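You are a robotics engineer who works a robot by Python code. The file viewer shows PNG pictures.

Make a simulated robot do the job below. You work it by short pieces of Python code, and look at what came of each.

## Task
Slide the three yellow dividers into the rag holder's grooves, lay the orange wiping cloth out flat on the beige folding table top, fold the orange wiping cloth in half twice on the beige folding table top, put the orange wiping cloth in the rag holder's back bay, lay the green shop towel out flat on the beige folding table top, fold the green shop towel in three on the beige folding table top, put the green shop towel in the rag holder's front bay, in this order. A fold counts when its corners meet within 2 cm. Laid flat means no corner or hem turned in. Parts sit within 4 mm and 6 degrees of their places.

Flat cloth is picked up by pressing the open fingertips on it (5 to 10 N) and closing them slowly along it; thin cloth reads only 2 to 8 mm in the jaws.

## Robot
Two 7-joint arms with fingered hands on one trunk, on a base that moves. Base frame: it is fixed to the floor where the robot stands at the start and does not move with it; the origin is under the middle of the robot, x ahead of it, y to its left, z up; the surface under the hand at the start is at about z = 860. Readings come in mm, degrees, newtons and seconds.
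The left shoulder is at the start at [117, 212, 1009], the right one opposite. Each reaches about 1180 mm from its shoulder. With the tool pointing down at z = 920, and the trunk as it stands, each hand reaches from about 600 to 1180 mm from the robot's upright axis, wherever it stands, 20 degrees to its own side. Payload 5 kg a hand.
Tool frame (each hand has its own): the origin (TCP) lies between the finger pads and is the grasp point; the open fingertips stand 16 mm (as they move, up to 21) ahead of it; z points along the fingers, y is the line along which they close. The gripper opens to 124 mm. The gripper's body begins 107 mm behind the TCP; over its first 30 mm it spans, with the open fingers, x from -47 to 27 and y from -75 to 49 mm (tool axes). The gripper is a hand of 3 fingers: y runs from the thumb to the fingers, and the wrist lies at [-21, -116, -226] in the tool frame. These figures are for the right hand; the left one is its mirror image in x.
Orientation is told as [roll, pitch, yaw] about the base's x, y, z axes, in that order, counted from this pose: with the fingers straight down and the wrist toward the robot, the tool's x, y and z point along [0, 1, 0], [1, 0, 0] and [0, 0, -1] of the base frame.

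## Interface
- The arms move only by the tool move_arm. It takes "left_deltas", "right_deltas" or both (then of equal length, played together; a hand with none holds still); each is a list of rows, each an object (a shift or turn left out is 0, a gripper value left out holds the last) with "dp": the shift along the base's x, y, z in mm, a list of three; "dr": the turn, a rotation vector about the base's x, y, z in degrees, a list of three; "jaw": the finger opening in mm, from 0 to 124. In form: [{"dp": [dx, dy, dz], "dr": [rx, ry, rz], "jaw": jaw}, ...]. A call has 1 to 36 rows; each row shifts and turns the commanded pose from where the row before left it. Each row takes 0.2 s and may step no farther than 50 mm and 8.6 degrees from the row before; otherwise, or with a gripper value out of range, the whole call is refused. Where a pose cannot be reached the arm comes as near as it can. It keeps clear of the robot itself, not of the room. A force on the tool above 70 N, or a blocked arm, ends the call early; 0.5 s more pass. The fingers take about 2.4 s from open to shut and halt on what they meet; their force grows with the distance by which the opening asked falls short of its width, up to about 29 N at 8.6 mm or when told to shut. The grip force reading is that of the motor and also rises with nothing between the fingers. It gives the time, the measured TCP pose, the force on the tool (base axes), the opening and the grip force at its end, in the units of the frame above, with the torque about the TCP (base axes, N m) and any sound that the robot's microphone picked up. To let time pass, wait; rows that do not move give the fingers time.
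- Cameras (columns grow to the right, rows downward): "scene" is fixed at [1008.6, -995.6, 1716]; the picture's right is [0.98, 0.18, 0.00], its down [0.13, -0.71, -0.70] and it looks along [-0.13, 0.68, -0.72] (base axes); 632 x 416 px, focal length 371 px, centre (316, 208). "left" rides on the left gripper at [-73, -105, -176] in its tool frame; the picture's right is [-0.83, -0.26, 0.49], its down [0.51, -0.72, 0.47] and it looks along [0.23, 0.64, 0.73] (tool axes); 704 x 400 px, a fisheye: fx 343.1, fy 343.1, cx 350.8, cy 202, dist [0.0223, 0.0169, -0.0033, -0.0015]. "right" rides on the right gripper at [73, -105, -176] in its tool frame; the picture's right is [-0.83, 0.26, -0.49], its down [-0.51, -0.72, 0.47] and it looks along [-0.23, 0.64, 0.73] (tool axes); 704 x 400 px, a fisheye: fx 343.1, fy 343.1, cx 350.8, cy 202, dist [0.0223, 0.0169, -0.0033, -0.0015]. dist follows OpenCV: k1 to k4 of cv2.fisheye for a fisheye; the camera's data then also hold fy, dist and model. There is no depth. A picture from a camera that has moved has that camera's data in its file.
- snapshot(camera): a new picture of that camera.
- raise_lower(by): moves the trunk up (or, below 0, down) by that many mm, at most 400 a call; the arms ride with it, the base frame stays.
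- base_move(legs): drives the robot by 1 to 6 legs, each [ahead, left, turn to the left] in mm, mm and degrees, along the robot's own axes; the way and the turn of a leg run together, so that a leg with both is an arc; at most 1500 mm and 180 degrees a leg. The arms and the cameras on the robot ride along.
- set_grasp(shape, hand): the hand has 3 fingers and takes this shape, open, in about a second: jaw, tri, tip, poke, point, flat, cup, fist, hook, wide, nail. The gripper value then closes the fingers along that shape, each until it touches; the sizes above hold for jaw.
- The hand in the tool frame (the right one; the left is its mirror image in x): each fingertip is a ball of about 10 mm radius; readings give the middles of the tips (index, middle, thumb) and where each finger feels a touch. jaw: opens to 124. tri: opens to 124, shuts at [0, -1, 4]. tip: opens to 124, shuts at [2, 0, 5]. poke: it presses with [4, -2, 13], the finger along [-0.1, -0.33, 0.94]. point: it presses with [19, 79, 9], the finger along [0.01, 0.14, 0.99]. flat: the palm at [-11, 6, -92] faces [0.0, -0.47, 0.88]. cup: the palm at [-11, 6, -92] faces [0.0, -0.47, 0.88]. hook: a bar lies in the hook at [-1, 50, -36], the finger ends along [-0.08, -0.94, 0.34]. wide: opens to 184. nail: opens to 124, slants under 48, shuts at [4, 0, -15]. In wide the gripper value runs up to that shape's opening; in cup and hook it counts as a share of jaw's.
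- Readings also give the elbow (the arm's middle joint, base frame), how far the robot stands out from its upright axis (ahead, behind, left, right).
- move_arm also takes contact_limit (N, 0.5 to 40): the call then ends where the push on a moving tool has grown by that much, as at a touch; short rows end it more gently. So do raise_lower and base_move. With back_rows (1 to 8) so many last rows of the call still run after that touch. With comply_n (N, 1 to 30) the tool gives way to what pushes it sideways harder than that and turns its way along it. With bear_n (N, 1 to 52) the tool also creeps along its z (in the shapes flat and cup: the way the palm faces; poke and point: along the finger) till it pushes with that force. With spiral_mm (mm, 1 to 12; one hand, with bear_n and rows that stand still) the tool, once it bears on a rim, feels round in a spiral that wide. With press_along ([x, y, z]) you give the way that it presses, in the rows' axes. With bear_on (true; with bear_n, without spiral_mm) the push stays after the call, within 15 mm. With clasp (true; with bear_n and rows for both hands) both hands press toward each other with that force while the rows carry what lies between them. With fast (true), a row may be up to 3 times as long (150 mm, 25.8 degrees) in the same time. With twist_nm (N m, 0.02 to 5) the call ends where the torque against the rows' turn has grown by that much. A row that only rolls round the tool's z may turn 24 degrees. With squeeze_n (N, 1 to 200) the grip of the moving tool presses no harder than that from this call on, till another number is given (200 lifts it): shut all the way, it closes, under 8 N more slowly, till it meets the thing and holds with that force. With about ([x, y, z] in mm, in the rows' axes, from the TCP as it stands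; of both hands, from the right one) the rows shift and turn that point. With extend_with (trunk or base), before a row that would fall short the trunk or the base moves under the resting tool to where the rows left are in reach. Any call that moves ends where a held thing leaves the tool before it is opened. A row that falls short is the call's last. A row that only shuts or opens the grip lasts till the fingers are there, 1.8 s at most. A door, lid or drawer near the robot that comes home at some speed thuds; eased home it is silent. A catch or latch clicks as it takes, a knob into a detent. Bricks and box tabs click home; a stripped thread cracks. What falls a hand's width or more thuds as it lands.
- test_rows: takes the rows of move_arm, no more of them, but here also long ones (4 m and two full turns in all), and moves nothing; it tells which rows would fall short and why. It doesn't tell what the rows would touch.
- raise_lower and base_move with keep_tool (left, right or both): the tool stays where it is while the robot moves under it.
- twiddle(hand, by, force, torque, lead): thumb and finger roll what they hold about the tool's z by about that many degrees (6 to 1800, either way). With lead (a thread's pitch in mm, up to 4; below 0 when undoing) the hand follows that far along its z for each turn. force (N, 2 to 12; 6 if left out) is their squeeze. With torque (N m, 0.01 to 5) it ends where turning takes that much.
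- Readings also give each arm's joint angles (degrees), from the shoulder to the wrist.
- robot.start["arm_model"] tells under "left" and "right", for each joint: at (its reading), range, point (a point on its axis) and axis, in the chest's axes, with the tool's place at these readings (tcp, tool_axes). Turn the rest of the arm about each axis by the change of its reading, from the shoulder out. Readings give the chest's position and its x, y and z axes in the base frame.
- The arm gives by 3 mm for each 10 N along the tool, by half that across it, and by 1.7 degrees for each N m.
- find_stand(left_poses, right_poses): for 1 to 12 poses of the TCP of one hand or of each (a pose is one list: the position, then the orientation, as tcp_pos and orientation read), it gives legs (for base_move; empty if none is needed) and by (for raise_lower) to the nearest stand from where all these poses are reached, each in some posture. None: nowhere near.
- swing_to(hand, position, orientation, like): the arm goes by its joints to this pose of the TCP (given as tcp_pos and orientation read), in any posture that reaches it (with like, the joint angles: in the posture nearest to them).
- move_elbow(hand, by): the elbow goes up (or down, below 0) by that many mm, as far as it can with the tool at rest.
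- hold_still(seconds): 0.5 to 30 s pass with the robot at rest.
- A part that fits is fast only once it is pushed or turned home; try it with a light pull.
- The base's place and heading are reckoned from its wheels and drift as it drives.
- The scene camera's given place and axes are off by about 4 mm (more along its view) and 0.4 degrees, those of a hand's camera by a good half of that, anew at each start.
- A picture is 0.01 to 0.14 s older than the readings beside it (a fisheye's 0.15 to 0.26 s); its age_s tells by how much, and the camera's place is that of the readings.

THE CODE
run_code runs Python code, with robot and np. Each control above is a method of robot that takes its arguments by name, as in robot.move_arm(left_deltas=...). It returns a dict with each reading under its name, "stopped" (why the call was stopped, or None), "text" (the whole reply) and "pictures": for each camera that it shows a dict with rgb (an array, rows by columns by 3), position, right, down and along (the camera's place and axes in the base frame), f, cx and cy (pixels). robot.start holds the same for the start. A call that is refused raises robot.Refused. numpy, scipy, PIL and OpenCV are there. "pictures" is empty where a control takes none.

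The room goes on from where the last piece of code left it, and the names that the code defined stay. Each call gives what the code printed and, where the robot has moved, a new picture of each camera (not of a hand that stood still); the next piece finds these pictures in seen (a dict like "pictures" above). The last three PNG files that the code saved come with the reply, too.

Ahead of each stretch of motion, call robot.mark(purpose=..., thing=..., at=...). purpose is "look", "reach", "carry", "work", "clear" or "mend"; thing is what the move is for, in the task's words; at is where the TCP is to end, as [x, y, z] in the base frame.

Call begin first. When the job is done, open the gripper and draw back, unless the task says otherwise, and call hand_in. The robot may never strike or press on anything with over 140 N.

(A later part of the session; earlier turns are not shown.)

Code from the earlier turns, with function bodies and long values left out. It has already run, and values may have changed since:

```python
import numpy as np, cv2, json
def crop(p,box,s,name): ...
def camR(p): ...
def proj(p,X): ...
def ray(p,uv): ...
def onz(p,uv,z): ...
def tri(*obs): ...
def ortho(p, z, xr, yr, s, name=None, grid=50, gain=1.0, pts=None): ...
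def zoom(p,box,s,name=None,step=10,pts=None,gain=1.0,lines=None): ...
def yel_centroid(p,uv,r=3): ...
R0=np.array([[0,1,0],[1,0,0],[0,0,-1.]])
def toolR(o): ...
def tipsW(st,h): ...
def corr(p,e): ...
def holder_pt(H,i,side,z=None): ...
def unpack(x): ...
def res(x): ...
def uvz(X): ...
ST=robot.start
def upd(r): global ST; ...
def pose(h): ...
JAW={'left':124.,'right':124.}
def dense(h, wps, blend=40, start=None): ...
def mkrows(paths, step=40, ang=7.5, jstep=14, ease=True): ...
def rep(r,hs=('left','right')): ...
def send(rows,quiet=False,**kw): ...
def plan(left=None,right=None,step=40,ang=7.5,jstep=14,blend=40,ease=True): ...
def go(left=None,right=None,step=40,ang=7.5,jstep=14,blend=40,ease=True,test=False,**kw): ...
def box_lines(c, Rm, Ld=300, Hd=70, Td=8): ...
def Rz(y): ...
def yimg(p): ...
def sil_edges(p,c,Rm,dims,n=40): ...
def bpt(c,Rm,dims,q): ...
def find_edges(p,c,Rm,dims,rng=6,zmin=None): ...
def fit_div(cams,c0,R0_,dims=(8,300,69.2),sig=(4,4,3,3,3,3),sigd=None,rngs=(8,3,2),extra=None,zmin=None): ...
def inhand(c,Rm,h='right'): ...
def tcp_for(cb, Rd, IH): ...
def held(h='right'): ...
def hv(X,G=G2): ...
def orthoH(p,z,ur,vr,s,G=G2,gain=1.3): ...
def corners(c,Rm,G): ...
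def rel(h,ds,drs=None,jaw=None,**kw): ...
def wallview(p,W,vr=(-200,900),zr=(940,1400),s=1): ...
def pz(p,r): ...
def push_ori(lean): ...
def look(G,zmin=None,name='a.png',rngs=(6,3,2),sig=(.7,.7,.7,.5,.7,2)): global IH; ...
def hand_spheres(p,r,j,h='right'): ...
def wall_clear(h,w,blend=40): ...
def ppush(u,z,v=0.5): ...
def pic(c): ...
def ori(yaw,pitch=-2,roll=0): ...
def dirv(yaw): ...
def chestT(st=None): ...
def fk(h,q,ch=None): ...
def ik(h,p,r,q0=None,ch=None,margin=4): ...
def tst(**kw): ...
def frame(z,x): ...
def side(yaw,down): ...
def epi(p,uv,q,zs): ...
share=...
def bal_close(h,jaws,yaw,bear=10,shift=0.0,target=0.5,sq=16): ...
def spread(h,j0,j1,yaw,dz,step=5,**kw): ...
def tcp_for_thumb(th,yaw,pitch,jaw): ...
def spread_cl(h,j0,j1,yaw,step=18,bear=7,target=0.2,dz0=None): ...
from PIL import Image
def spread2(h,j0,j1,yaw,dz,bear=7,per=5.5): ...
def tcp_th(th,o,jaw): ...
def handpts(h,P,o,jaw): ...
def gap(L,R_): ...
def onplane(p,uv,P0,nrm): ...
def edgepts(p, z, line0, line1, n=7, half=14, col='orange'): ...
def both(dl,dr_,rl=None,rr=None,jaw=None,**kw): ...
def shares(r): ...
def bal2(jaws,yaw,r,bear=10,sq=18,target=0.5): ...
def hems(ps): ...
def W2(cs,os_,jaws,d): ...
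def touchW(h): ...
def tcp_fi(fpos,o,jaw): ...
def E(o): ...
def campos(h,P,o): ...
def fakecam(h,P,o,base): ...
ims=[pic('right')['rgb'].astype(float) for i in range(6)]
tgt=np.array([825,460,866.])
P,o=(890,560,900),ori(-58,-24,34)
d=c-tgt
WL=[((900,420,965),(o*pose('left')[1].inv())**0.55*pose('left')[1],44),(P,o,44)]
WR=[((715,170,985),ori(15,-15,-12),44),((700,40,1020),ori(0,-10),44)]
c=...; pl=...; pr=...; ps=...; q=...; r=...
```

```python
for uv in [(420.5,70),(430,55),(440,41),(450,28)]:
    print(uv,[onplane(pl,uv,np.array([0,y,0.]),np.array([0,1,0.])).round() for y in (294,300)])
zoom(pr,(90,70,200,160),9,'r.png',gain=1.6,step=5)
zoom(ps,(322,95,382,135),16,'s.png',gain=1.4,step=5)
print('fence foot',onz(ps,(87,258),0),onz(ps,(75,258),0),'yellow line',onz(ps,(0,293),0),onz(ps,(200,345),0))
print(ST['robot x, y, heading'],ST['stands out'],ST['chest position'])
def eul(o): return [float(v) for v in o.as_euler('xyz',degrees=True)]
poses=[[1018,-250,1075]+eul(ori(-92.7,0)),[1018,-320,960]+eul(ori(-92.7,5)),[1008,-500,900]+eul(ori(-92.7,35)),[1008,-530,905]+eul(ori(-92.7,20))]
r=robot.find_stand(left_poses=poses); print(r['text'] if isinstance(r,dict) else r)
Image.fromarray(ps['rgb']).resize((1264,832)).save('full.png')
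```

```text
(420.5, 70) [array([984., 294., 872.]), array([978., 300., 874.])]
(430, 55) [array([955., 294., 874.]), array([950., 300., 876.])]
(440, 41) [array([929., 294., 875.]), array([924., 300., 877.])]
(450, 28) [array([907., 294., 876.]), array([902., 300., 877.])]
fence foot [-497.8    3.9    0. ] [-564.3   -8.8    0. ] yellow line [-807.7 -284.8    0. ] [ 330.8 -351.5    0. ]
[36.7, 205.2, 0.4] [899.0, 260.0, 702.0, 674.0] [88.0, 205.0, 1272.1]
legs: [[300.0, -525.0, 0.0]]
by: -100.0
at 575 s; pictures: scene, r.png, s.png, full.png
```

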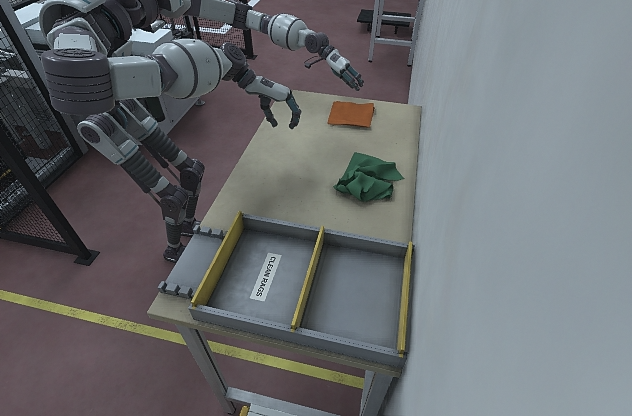

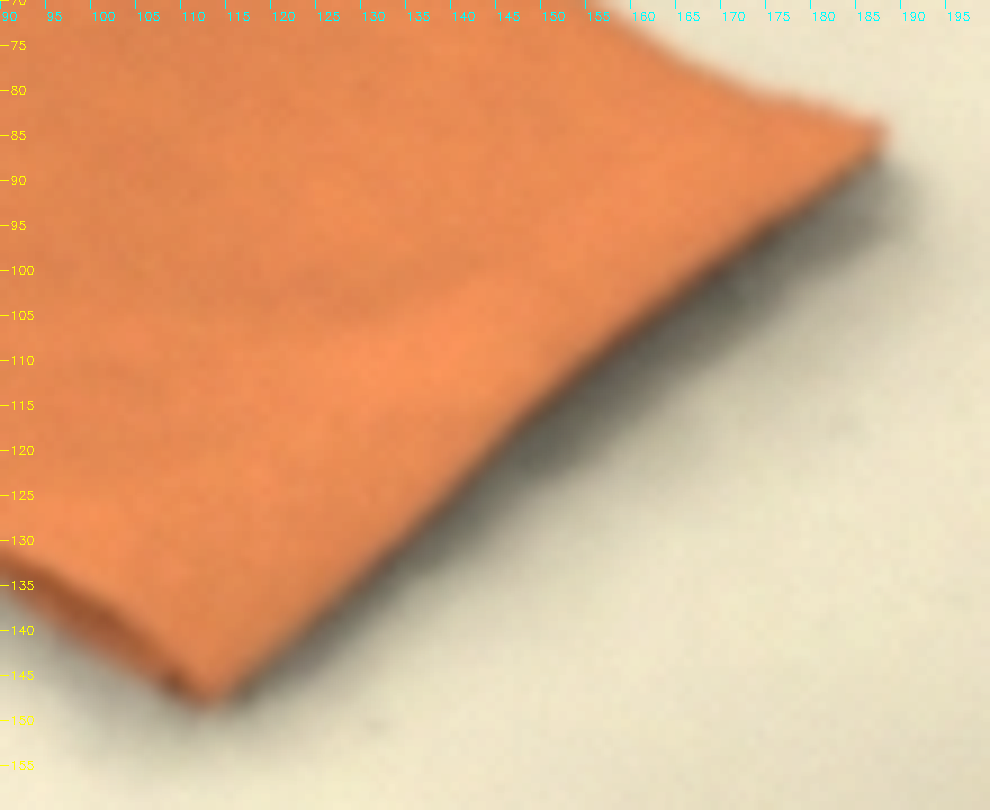

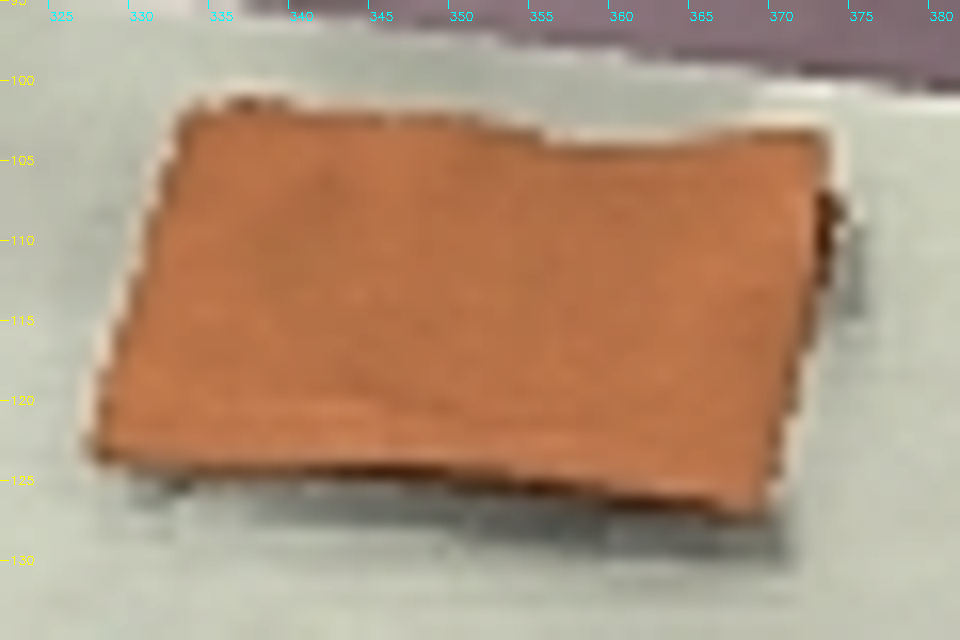

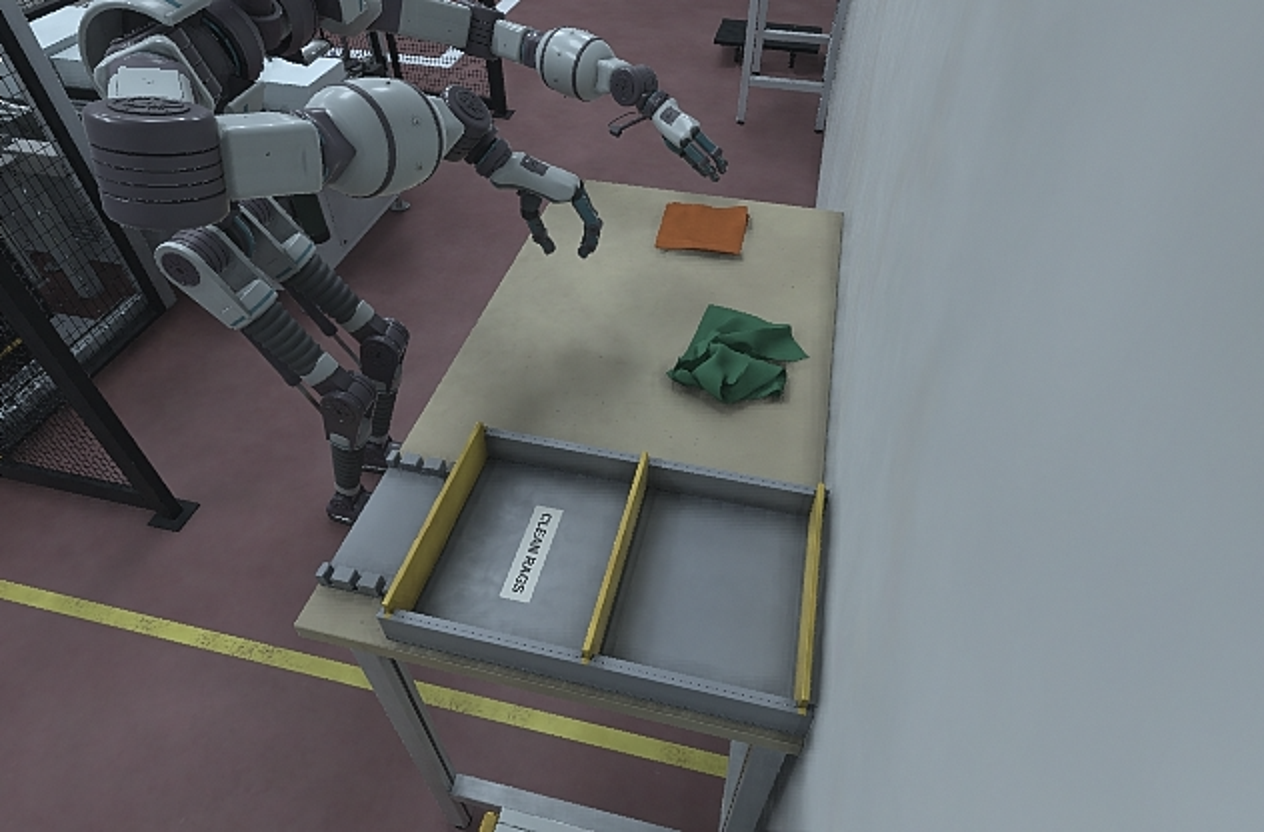

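```python
o=ori(-90,5)
WL=[((895,500,945),(o*pose('left')[1].inv())**0.45*pose('left')[1],48),((893,350,945),o,52),((893,316,925),o,52),((893,316,900),o,52)]
r=tst(left=WL)
if 'every row' in r['text']:
    robot.mark(purpose='reach',thing='orange wiping cloth',at=[893,316,880])
    r=go(left=WL)
    r=robot.hold_still(seconds=0.5); upd(r)
    print(tipsW(ST,'left'))
    pl=pic('left'); pr=pic('right')
    ortho(pl,874,(790,1000),(230,400),5,'l.png',grid=10,gain=1.5)
    zoom(pr,(60,20,230,160),6,'r.png',gain=1.6)
```

```text
11 rows: every row is in reach
left [893.5, 318.2, 899.6] [0.1, 4.8, -90.1] F [-0.1, 0.2, -1.2] T [0.01, 0.0, -0.03] w 50.1 g 0.0
  | left joints allow a turn about the tool's z of: [80.0, -230.0]
[[883.4 283.5 892.5]
 [909.7 283.2 892.3]
 [892.8 354.  899.7]]
at 578 s; pictures: scene, left, l.png, r.png
```

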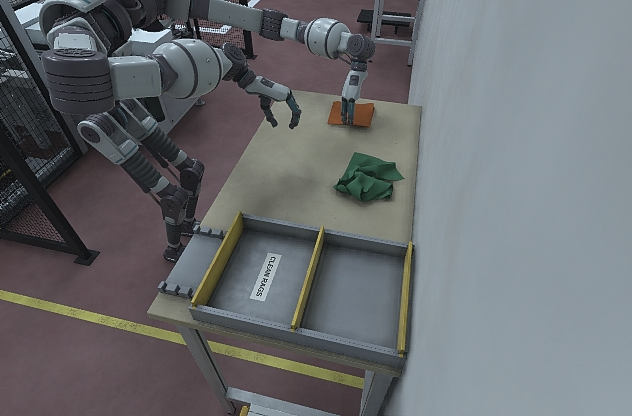

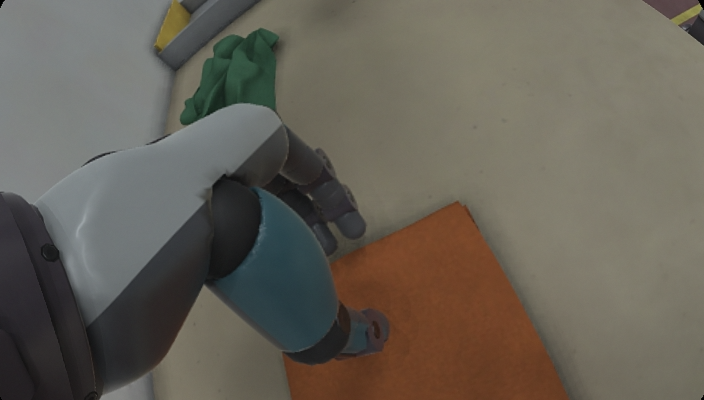

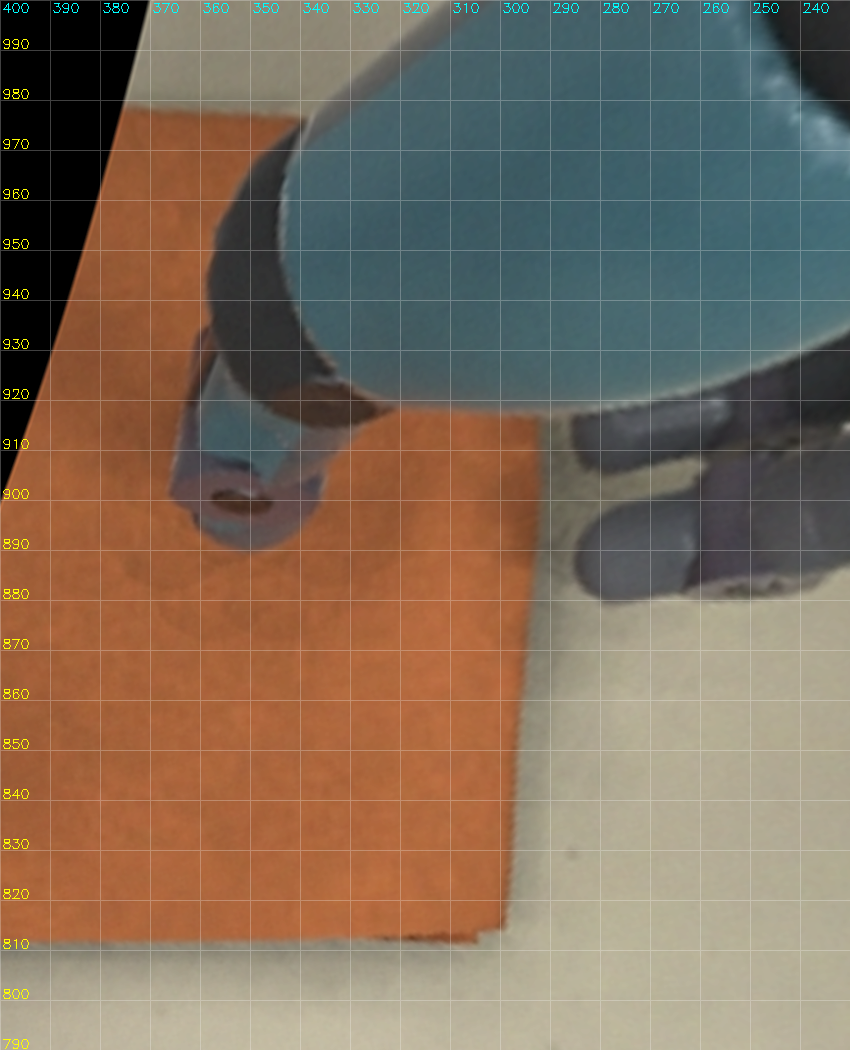

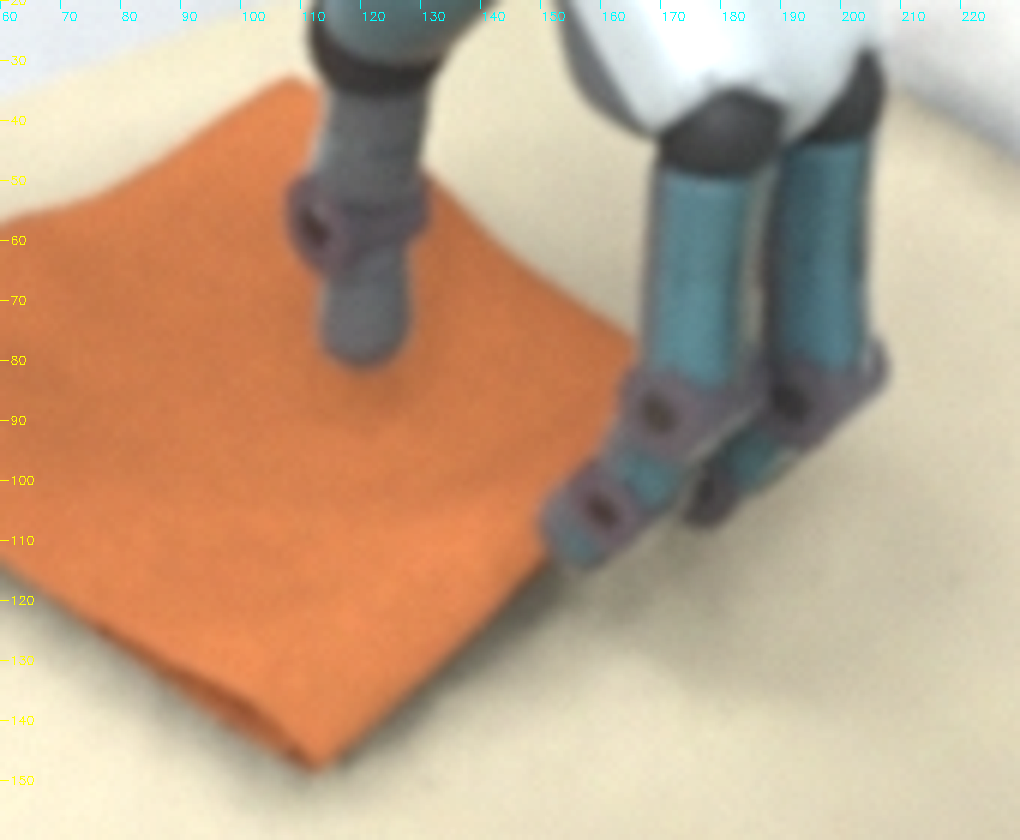

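```python
robot.mark(purpose='reach',thing='orange wiping cloth',at=[893,335,880])
r=rel('left',[[0,-6,-5],[0,0,-10],[0,0,-4]],quiet=True)
for i in range(3):
    r=rel('left',[[0,0,0],[0,0,0]],bear_n=5,quiet=True); print(r['left_force'],r['left_tcp_pos'],share(r,'left'))
    if r['left_force'][2]>3.5: break
print(tipsW(ST,'left'),touchW('left'))
pl=pic('left'); pr=pic('right')
zoom(pr,(60,20,230,160),6,'r.png',gain=1.6)
zoom(pl,(280,160,500,360),4,'l.png',gain=1.6)
```

```text
[0.0, 0.1, 3.8] [892.3, 312.2, 878.8] (np.float64(1.4885808903684998), np.float64(70.83135795590994), np.float64(2.55))
[[882.3 277.7 871.6]
 [908.6 277.3 871.3]
 [891.7 348.2 878.4]] [array([878.9, 277.7, 860.3]), array([902.5, 279.8, 860.3]), None]
at 580 s; pictures: scene, left, r.png, l.png
```

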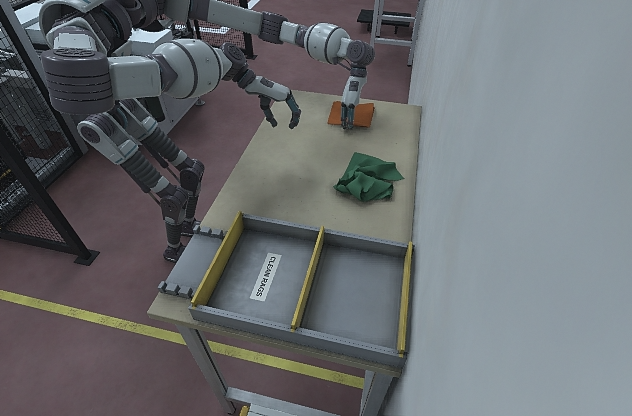

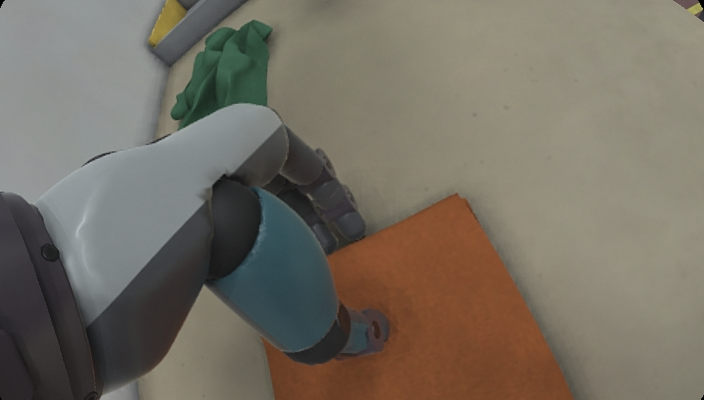

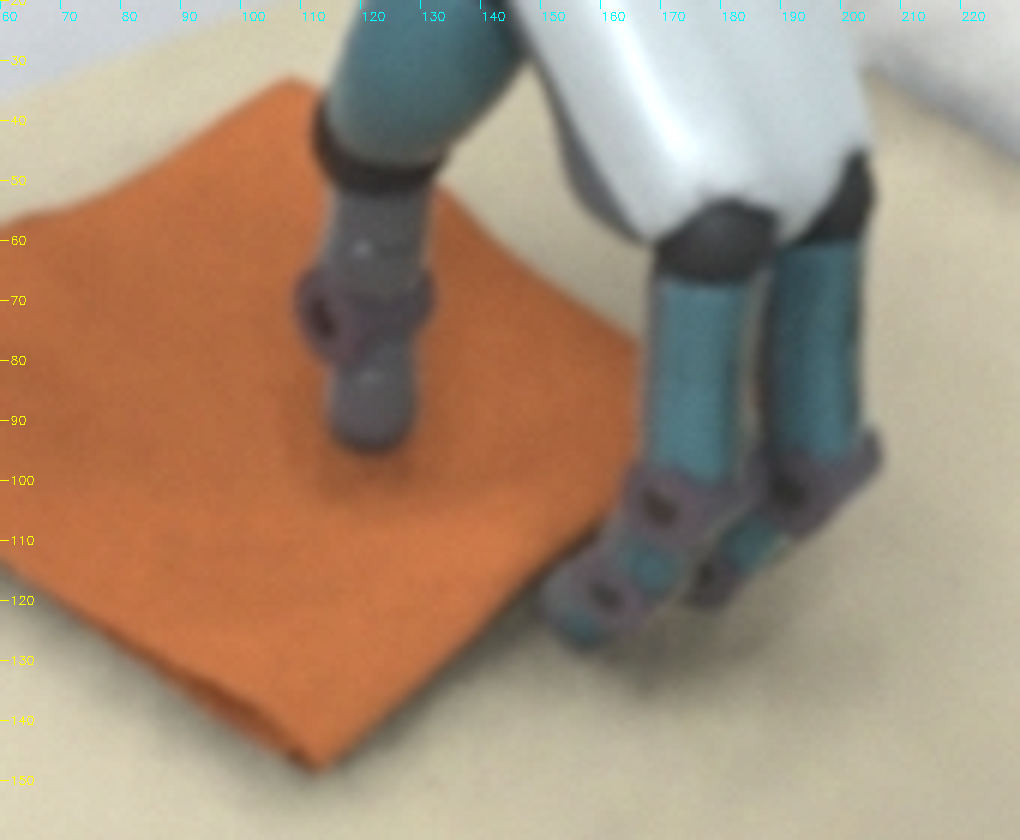

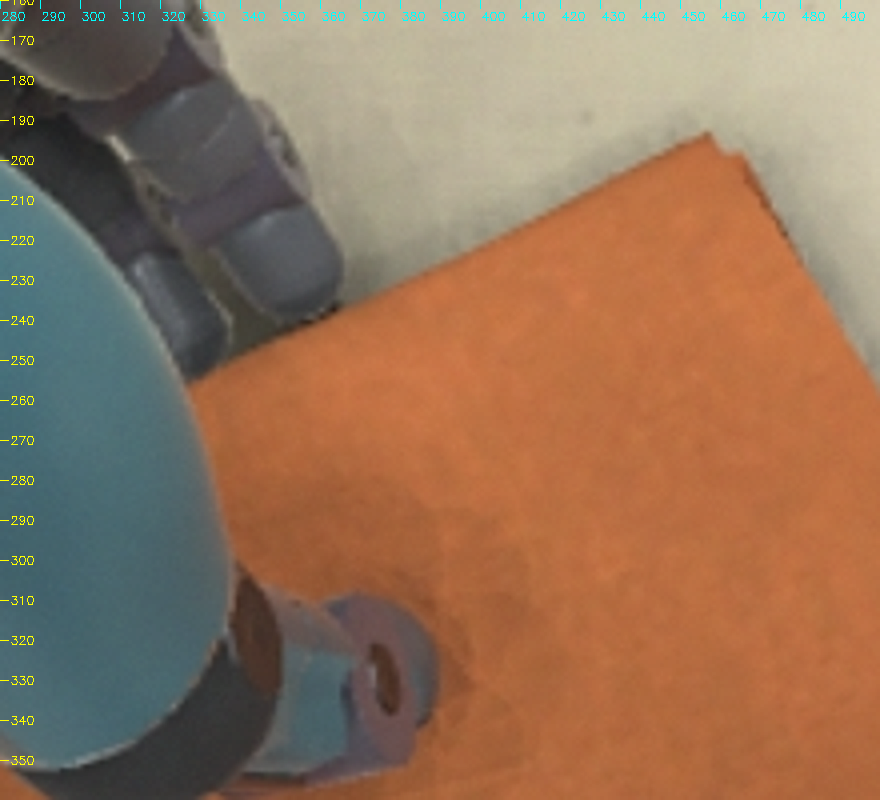

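```python
r=rel('left',[[0,0,0]]*4,drs=[[-1.5,0,0],[-1.3,0,0],[0,0,0],[0,0,0]],bear_n=5,quiet=True); print(r['left_force'],r['left_tcp_pos'],share(r,'left'))
r=bal_close('left',[52,42,32],-90,bear=5,shift=-0.5,target=0.25,sq=16)
print(tipsW(ST,'left'),touchW('left'))
pl=pic('left'); pr=pic('right')
zoom(pr,(60,20,230,160),6,'r.png',gain=1.6)
zoom(pl,(280,160,500,360),4,'l.png',gain=1.6)
```

```text
[0.2, 0.3, 3.0] [893.0, 313.6, 878.4] (np.float64(0.8773396853712289), np.float64(71.72511334698723), np.float64(2.86))
42 w 33.9 g 4.7 share 0.61 spread 41 F 3.4 [0.4, 2.0, -90.0] [893.5, 316.8, 875.4] next dp -1.12
32 w 32.6 g 0.1 share -0.18 spread 51 F 5.8 [0.3, 1.2, -90.2] [894.5, 322.1, 878.8] next dp 0.61
[[885.2 296.2 872.6]
 [910.1 296.7 873.1]
 [894.5 347.7 876.3]] [None, None, None]
at 584 s; pictures: scene, left, r.png, l.png
```

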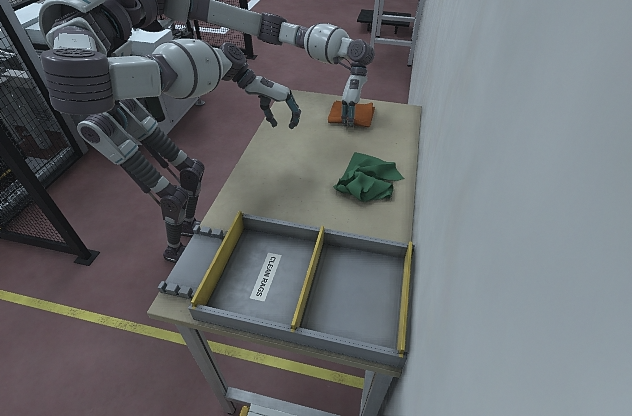

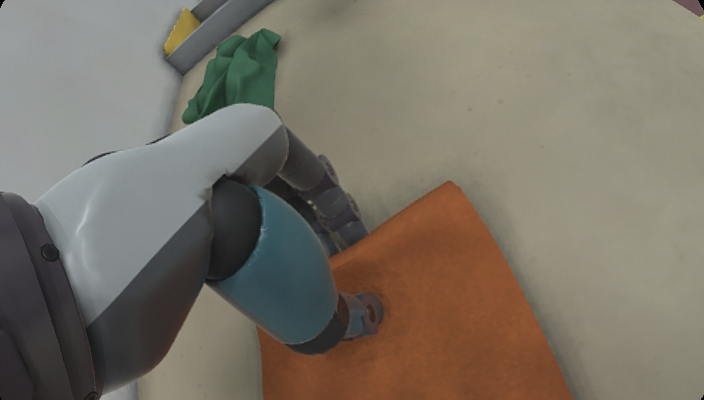

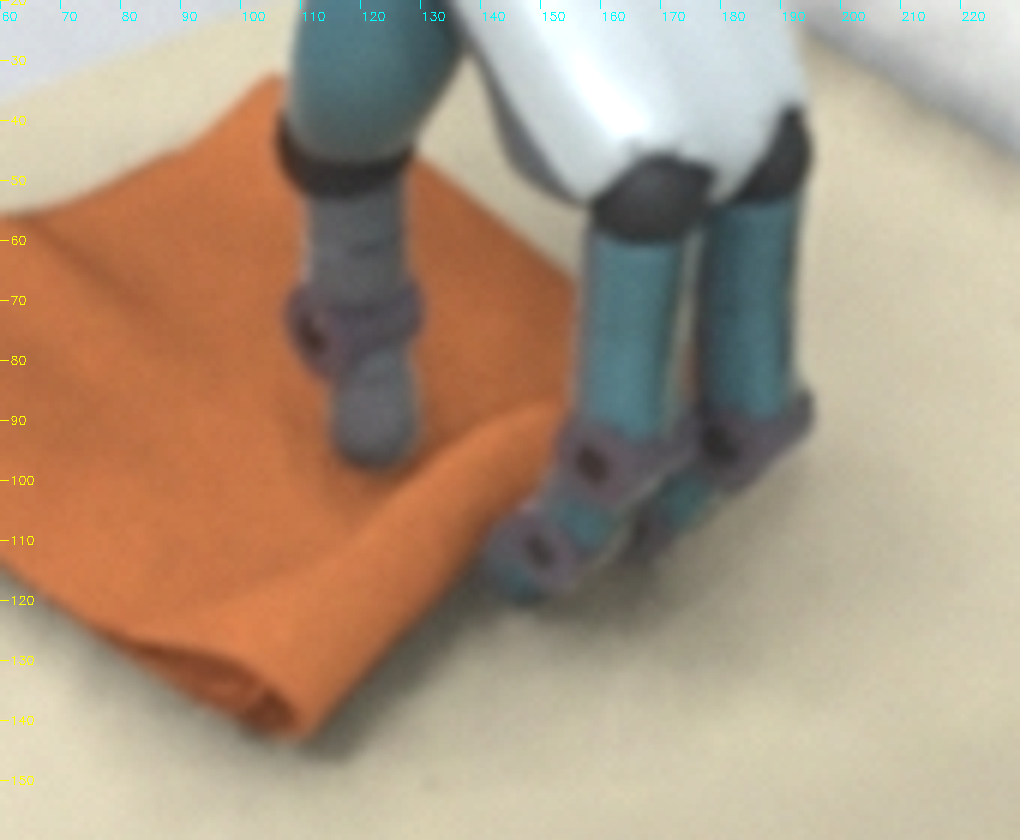

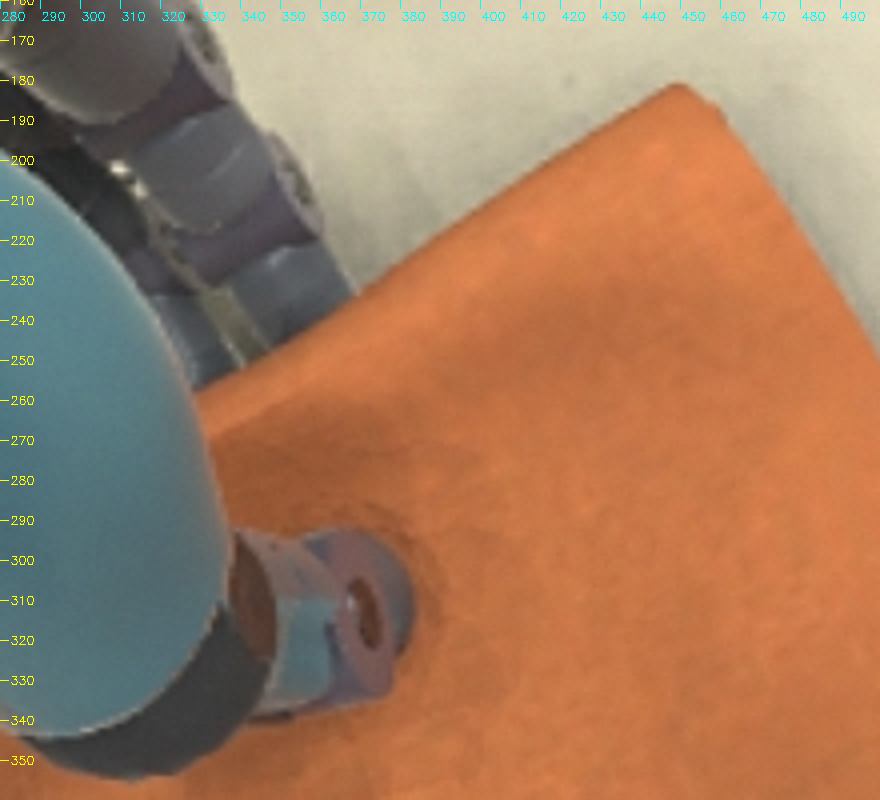

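```python
def thumb_rows(h,yaw,seq):
    # seq of (pitch,jaw); keeps the thumb's tip in place
    P,o=pose(h); th=P+(o.as_matrix()@R0)@np.array([0,-(JAW[h]/2+10),4.0])
    ds=[];drs=[];js=[]
    for pit,j in seq:
        o1=ori(yaw,pit); P1=tcp_th(th,o1,j)
        ds.append(P1-P); drs.append((o1*o.inv()).as_rotvec(degrees=True)); js.append(j); P,o=P1,o1
    return ds,drs,js
ds,drs,js=thumb_rows('left',-90,[(-3,32),(-8,31),(-12,28),(-16,25),(-18,22),(-18,22)])
r=rel('left',ds,drs=drs,jaw=js,bear_n=5,press_along=[0,0,-1])
print(tipsW(ST,'left'))
pl=pic('left'); pr=pic('right')
zoom(pr,(60,20,230,160),6,'r.png',gain=1.6)
zoom(pl,(280,160,500,360),4,'l.png',gain=1.6)
```

```text
left [893.3, 329.5, 877.8] [0.0, -18.4, -89.9] F [1.0, -0.7, 2.3] T [0.06, 0.02, 0.0] w 16.7 g 3.3
  | left joints allow a turn about the tool's z of: [90.0, -240.0]
[[883.8 314.8 879.5]
 [909.4 314.2 879.8]
 [891.9 337.8 873.8]]
at 586 s; pictures: scene, left, r.png, l.png
```

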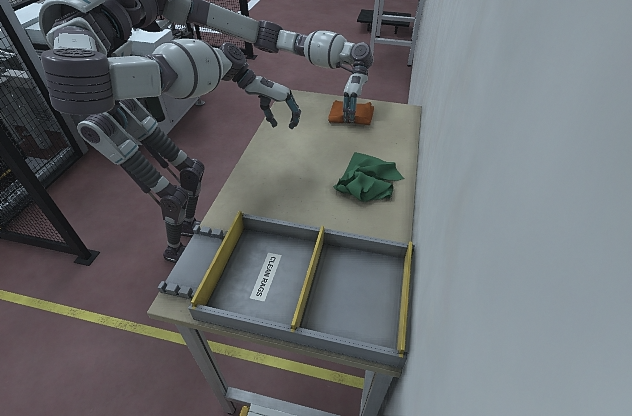

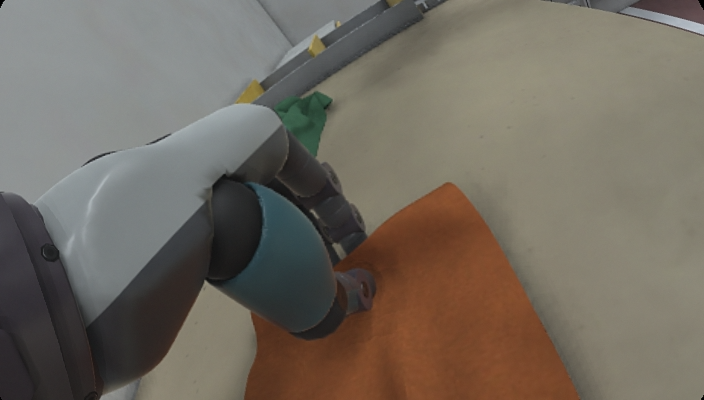

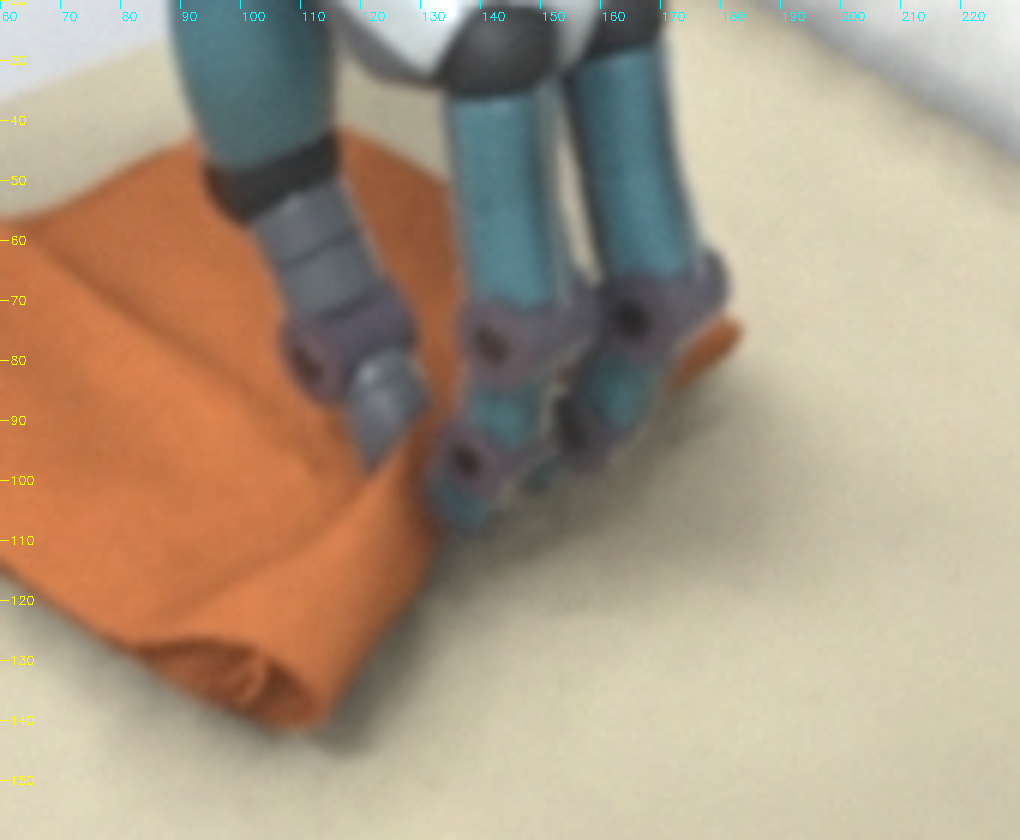

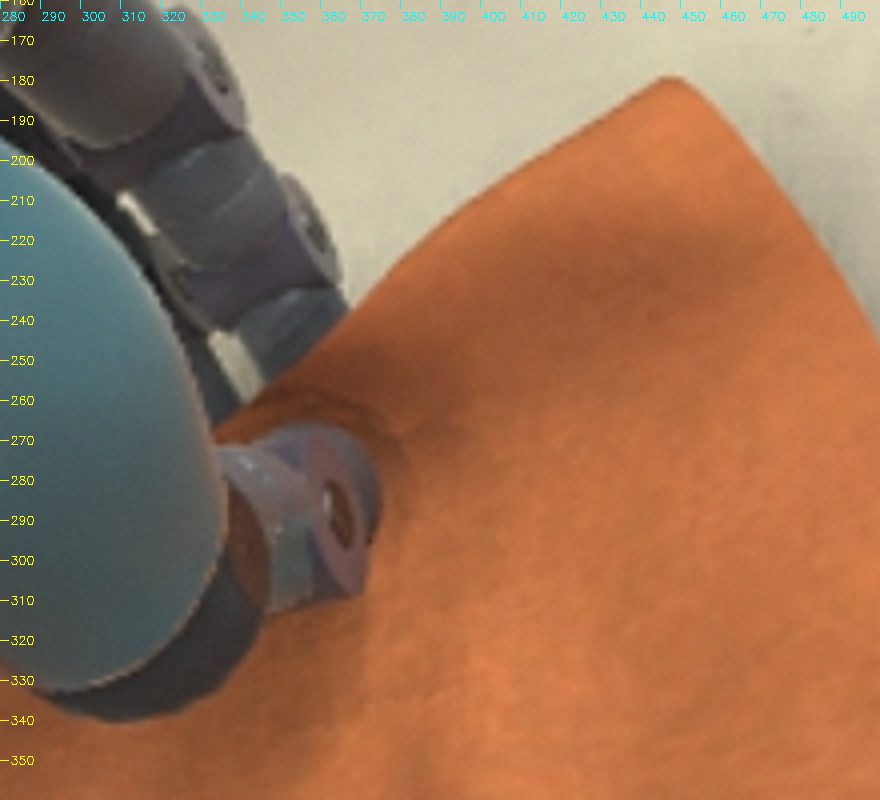

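```python
robot.mark(purpose='mend',thing='orange wiping cloth',at=[893,370,925])
W_=[((893,324,883),ori(-90,-12),32),((893,318,886),ori(-90,-4),50),((893,325,905),ori(-90,0),62),((895,375,930),ori(-90,0),70)]
r=go(left=W_,step=16,jstep=9,blend=10)
r=robot.hold_still(seconds=0.5); upd(r)
pl=pic('left'); pr=pic('right'); ps=pic('scene')
zoom(pr,(0,10,230,170),5,'r.png',gain=1.6)
ortho(pl,870,(780,1000),(270,500),4.5,'l.png',grid=10,gain=1.5)
A=[((897,383,880),ori(-90,0),70),((870,400,880),ori(-30,0),70),((845,440,880),ori(30,0),70),((830,490,880),ori(88,0),70),((830,545,885),ori(88,30),50)]
r=tst(left=A,ang=8.5)
B=[((897,383,880),ori(-90,0),70),((750,400,880),ori(-135,0),70),((590,400,880),ori(-182,0),70),((535,400,885),ori(-182,30),50)]
r=tst(left=B,ang=8.5)
```

```text
left [896.3, 374.6, 930.1] [-0.2, 0.0, -89.8] F [-0.3, 1.2, -0.2] T [-0.01, 0.01, 0.01] w 65.0 g 0.0
  | left joints allow a turn about the tool's z of: [100.0, -230.0]
28 rows: every row is in reach
17 rows: every row is in reach
at 589 s; pictures: scene, left, r.png, l.png
```

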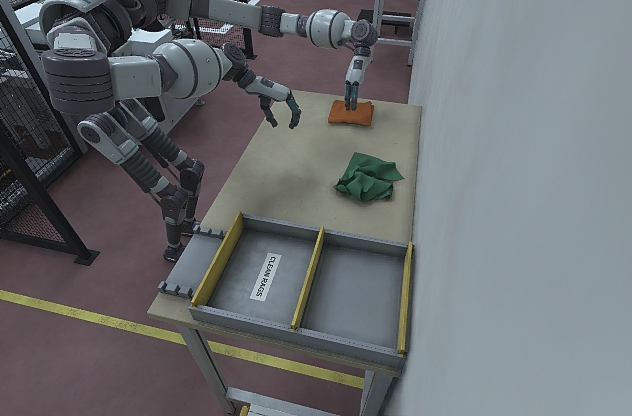

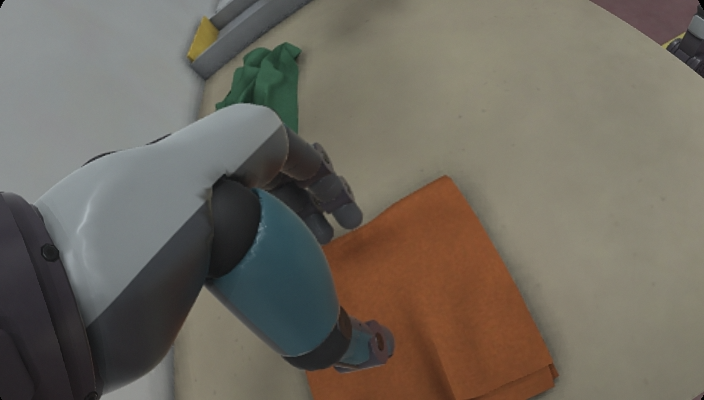

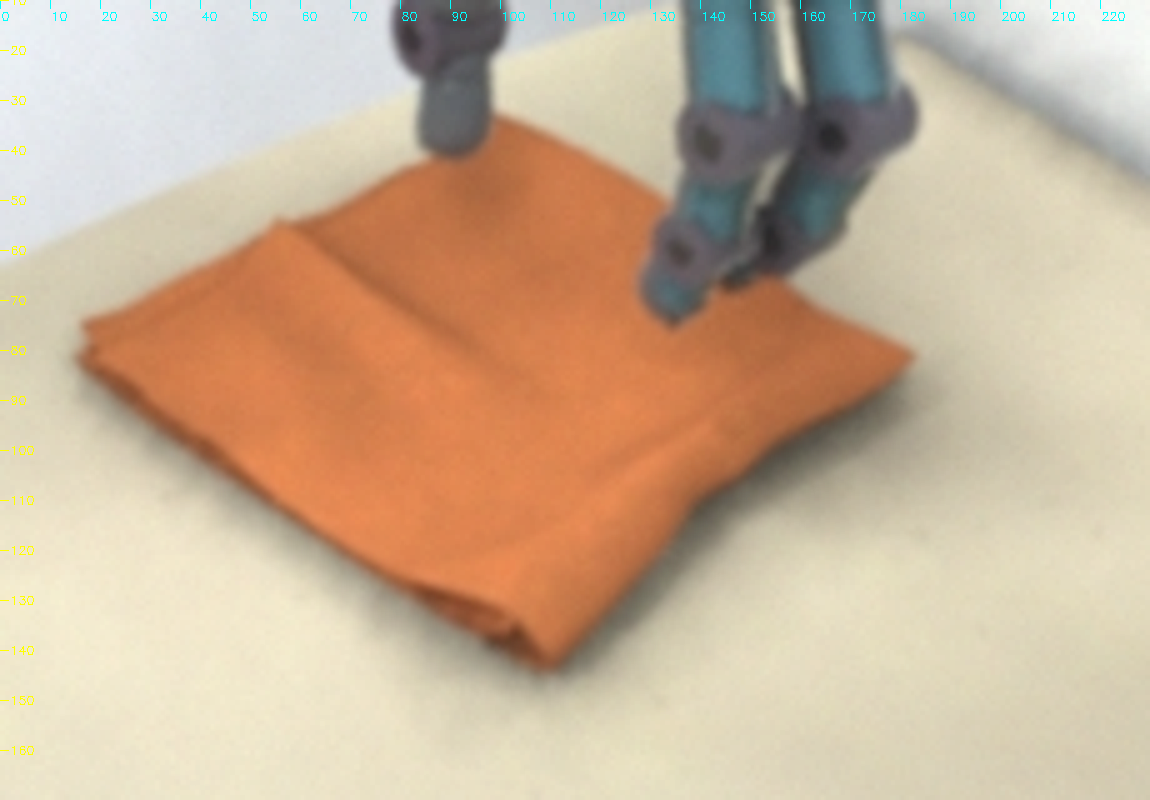

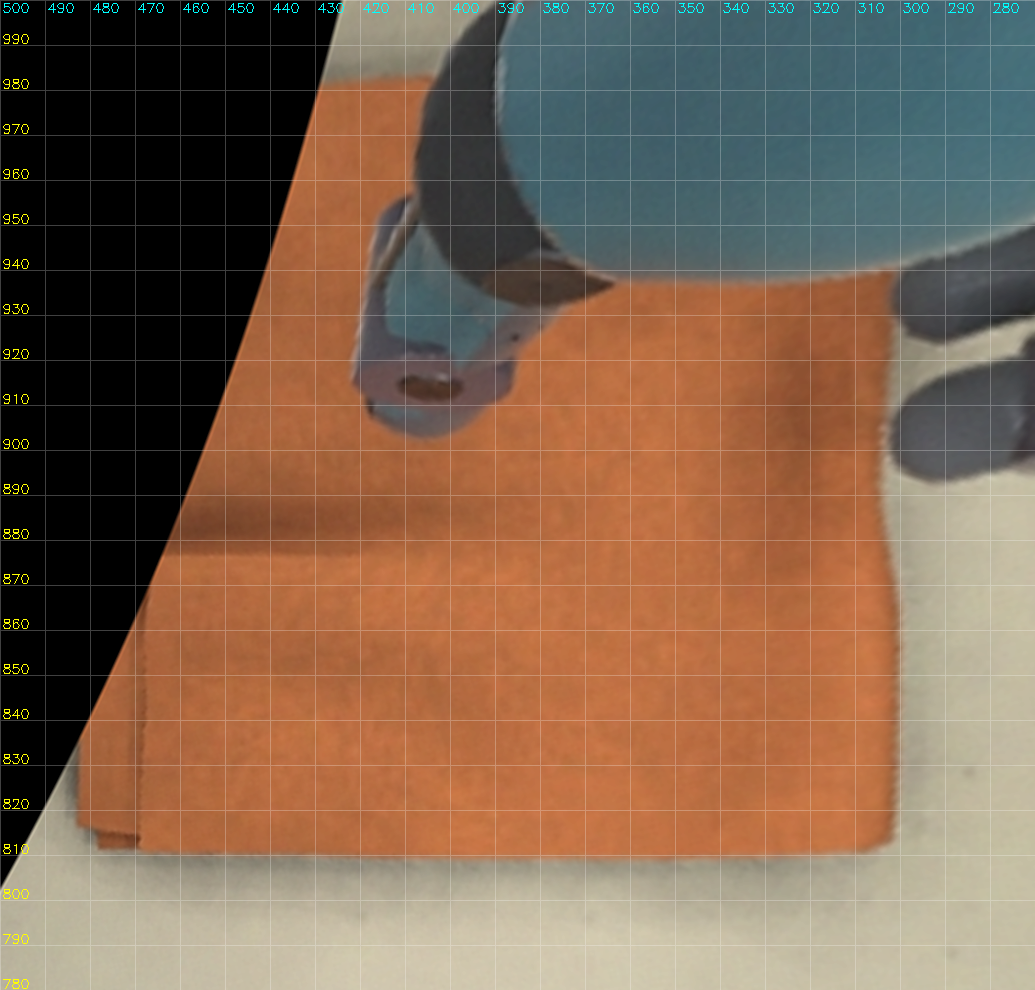

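```python
for uv in [(112,142),(125,127),(138,110),(150,101),(165,93),(183,81)]:
    print(uv,[onz(pr,uv,z).round() [:2] for z in (865,875,885,895)])
for x in (830,860,890,915):
    e=None
    q=[proj(pl,np.array([x,y,870.])) for y in np.arange(285,320,0.5)]
    vals=[pl['rgb'][int(round(v)),int(round(u))].astype(float) for u,v in q]
    k=[i for i,c in enumerate(vals) if c[0]>1.5*c[1]]
    if k: print(x,[onz(pl,q[k[0]],z).round()[:2] for z in (865,875,885,895)])
zoom(ps,(322,92,382,135),16,'s.png',gain=1.4,step=5)
zoom(pr,(90,70,200,160),9,'r.png',gain=1.7,step=5)
```

```text
(112, 142) [array([816., 298.]), array([808., 292.]), array([800., 286.]), array([792., 280.])]
(125, 127) [array([847., 303.]), array([838., 296.]), array([829., 290.]), array([820., 284.])]
(138, 110) [array([885., 311.]), array([874., 305.]), array([864., 298.]), array([854., 292.])]
(150, 101) [array([912., 312.]), array([901., 305.]), array([890., 299.]), array([878., 292.])]
(165, 93) [array([943., 308.]), array([931., 302.]), array([919., 295.]), array([907., 289.])]
(183, 81) [array([991., 308.]), array([977., 301.]), array([963., 295.]), array([949., 289.])]
830 [array([830., 297.]), array([830., 304.]), array([830., 312.]), array([829., 319.])]
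860 [array([861., 297.]), array([859., 304.]), array([858., 312.]), array([856., 319.])]
890 [array([891., 301.]), array([889., 308.]), array([886., 316.]), array([883., 323.])]
915 [array([917., 299.]), array([913., 307.]), array([909., 314.]), array([905., 322.])]
at 589 s; pictures: s.png, r.png
```

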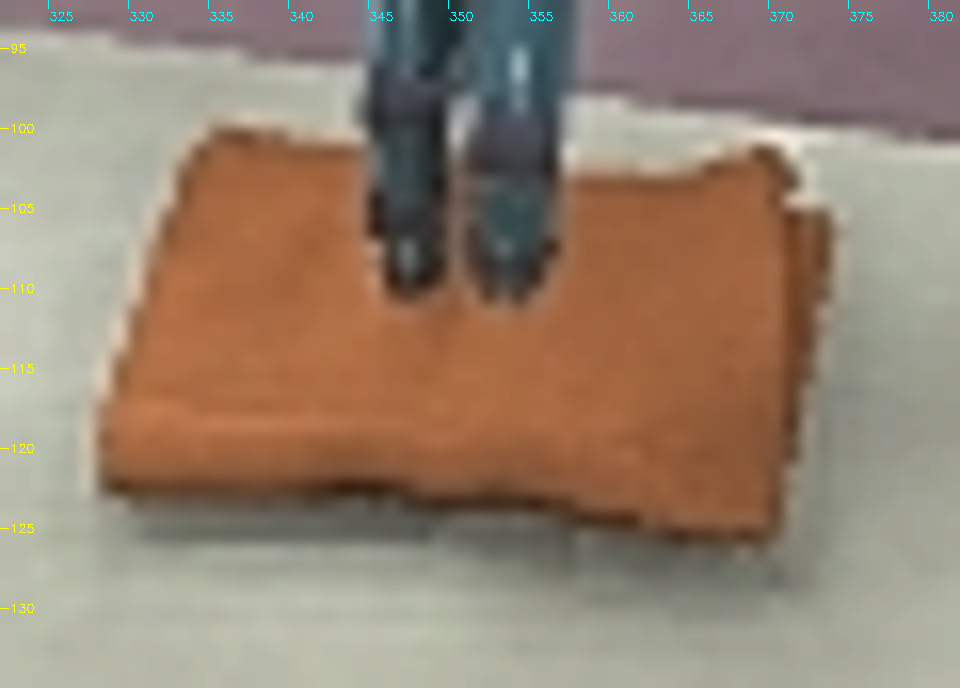

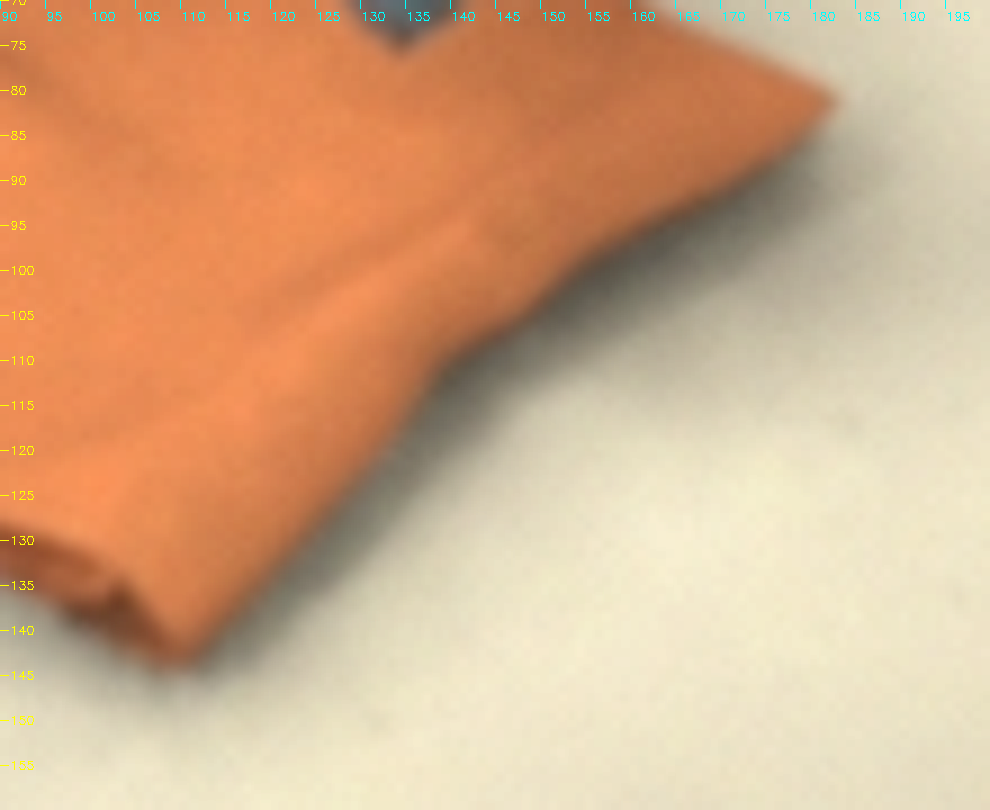

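```python
o=ori(-90,-1)
robot.mark(purpose='reach',thing='orange wiping cloth',at=[897,396,882])
r=go(left=[((897,396,912),o,56),((897,396,886),o,56)],step=22)
for i in range(4):
    r=rel('left',[[0,0,0],[0,0,0]],bear_n=4,quiet=True); print(r['left_force'],r['left_tcp_pos'],np.round(share(r,'left'),2))
    if r['left_force'][2]>2.5: break
z=r['left_tcp_pos'][2]
B=[((830,390,z),ori(-135,-1),56),((730,385,z),ori(-181,-1),56),((665,388,z),ori(-182,-1),56)]
r=tst(left=B,step=24,ang=6)
if 'every row' in r['text']:
    robot.mark(purpose='carry',thing='orange wiping cloth',at=[600,390,float(z)])
    r=go(left=B,step=24,ang=6,bear_n=4)
    print(np.round(share(r,'left'),2),ST['left_elbow'])
    pl=pic('left'); pr=pic('right'); ps=pic('scene')
    ortho(pl,868,(500,800),(270,520),3.5,'l.png',grid=20,gain=1.5)
    ortho(ps,868,(500,800),(270,520),3.5,'s.png',grid=20,gain=1.3)
```

```text
left [894.5, 395.3, 883.8] [0.4, -0.6, -89.8] F [0.4, -0.6, 0.7] T [0.01, -0.01, 0.0] w 55.9 g 0.0
  | left joints allow a turn about the tool's z of: [100.0, -230.0]
[-0.3, -0.1, 0.0] [897.0, 396.8, 881.4] [ 0.7 76.5  0.1]
[-0.6, 0.3, 3.5] [895.0, 396.1, 878.6] [-1.1 77.1  0.8]
20 rows: every row is in reach
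left [666.3, 389.0, 879.3] [-0.1, -0.9, 177.9] F [1.3, -0.3, 2.0] T [0.0, -0.06, 0.0] w 55.5 g 0.0
  | left joints allow a turn about the tool's z of: [50.0, -280.0]
[ 0.2 76.2  2. ] [472.2, 679.5, 1107.3]
at 596 s; pictures: scene, left, l.png, s.png
```

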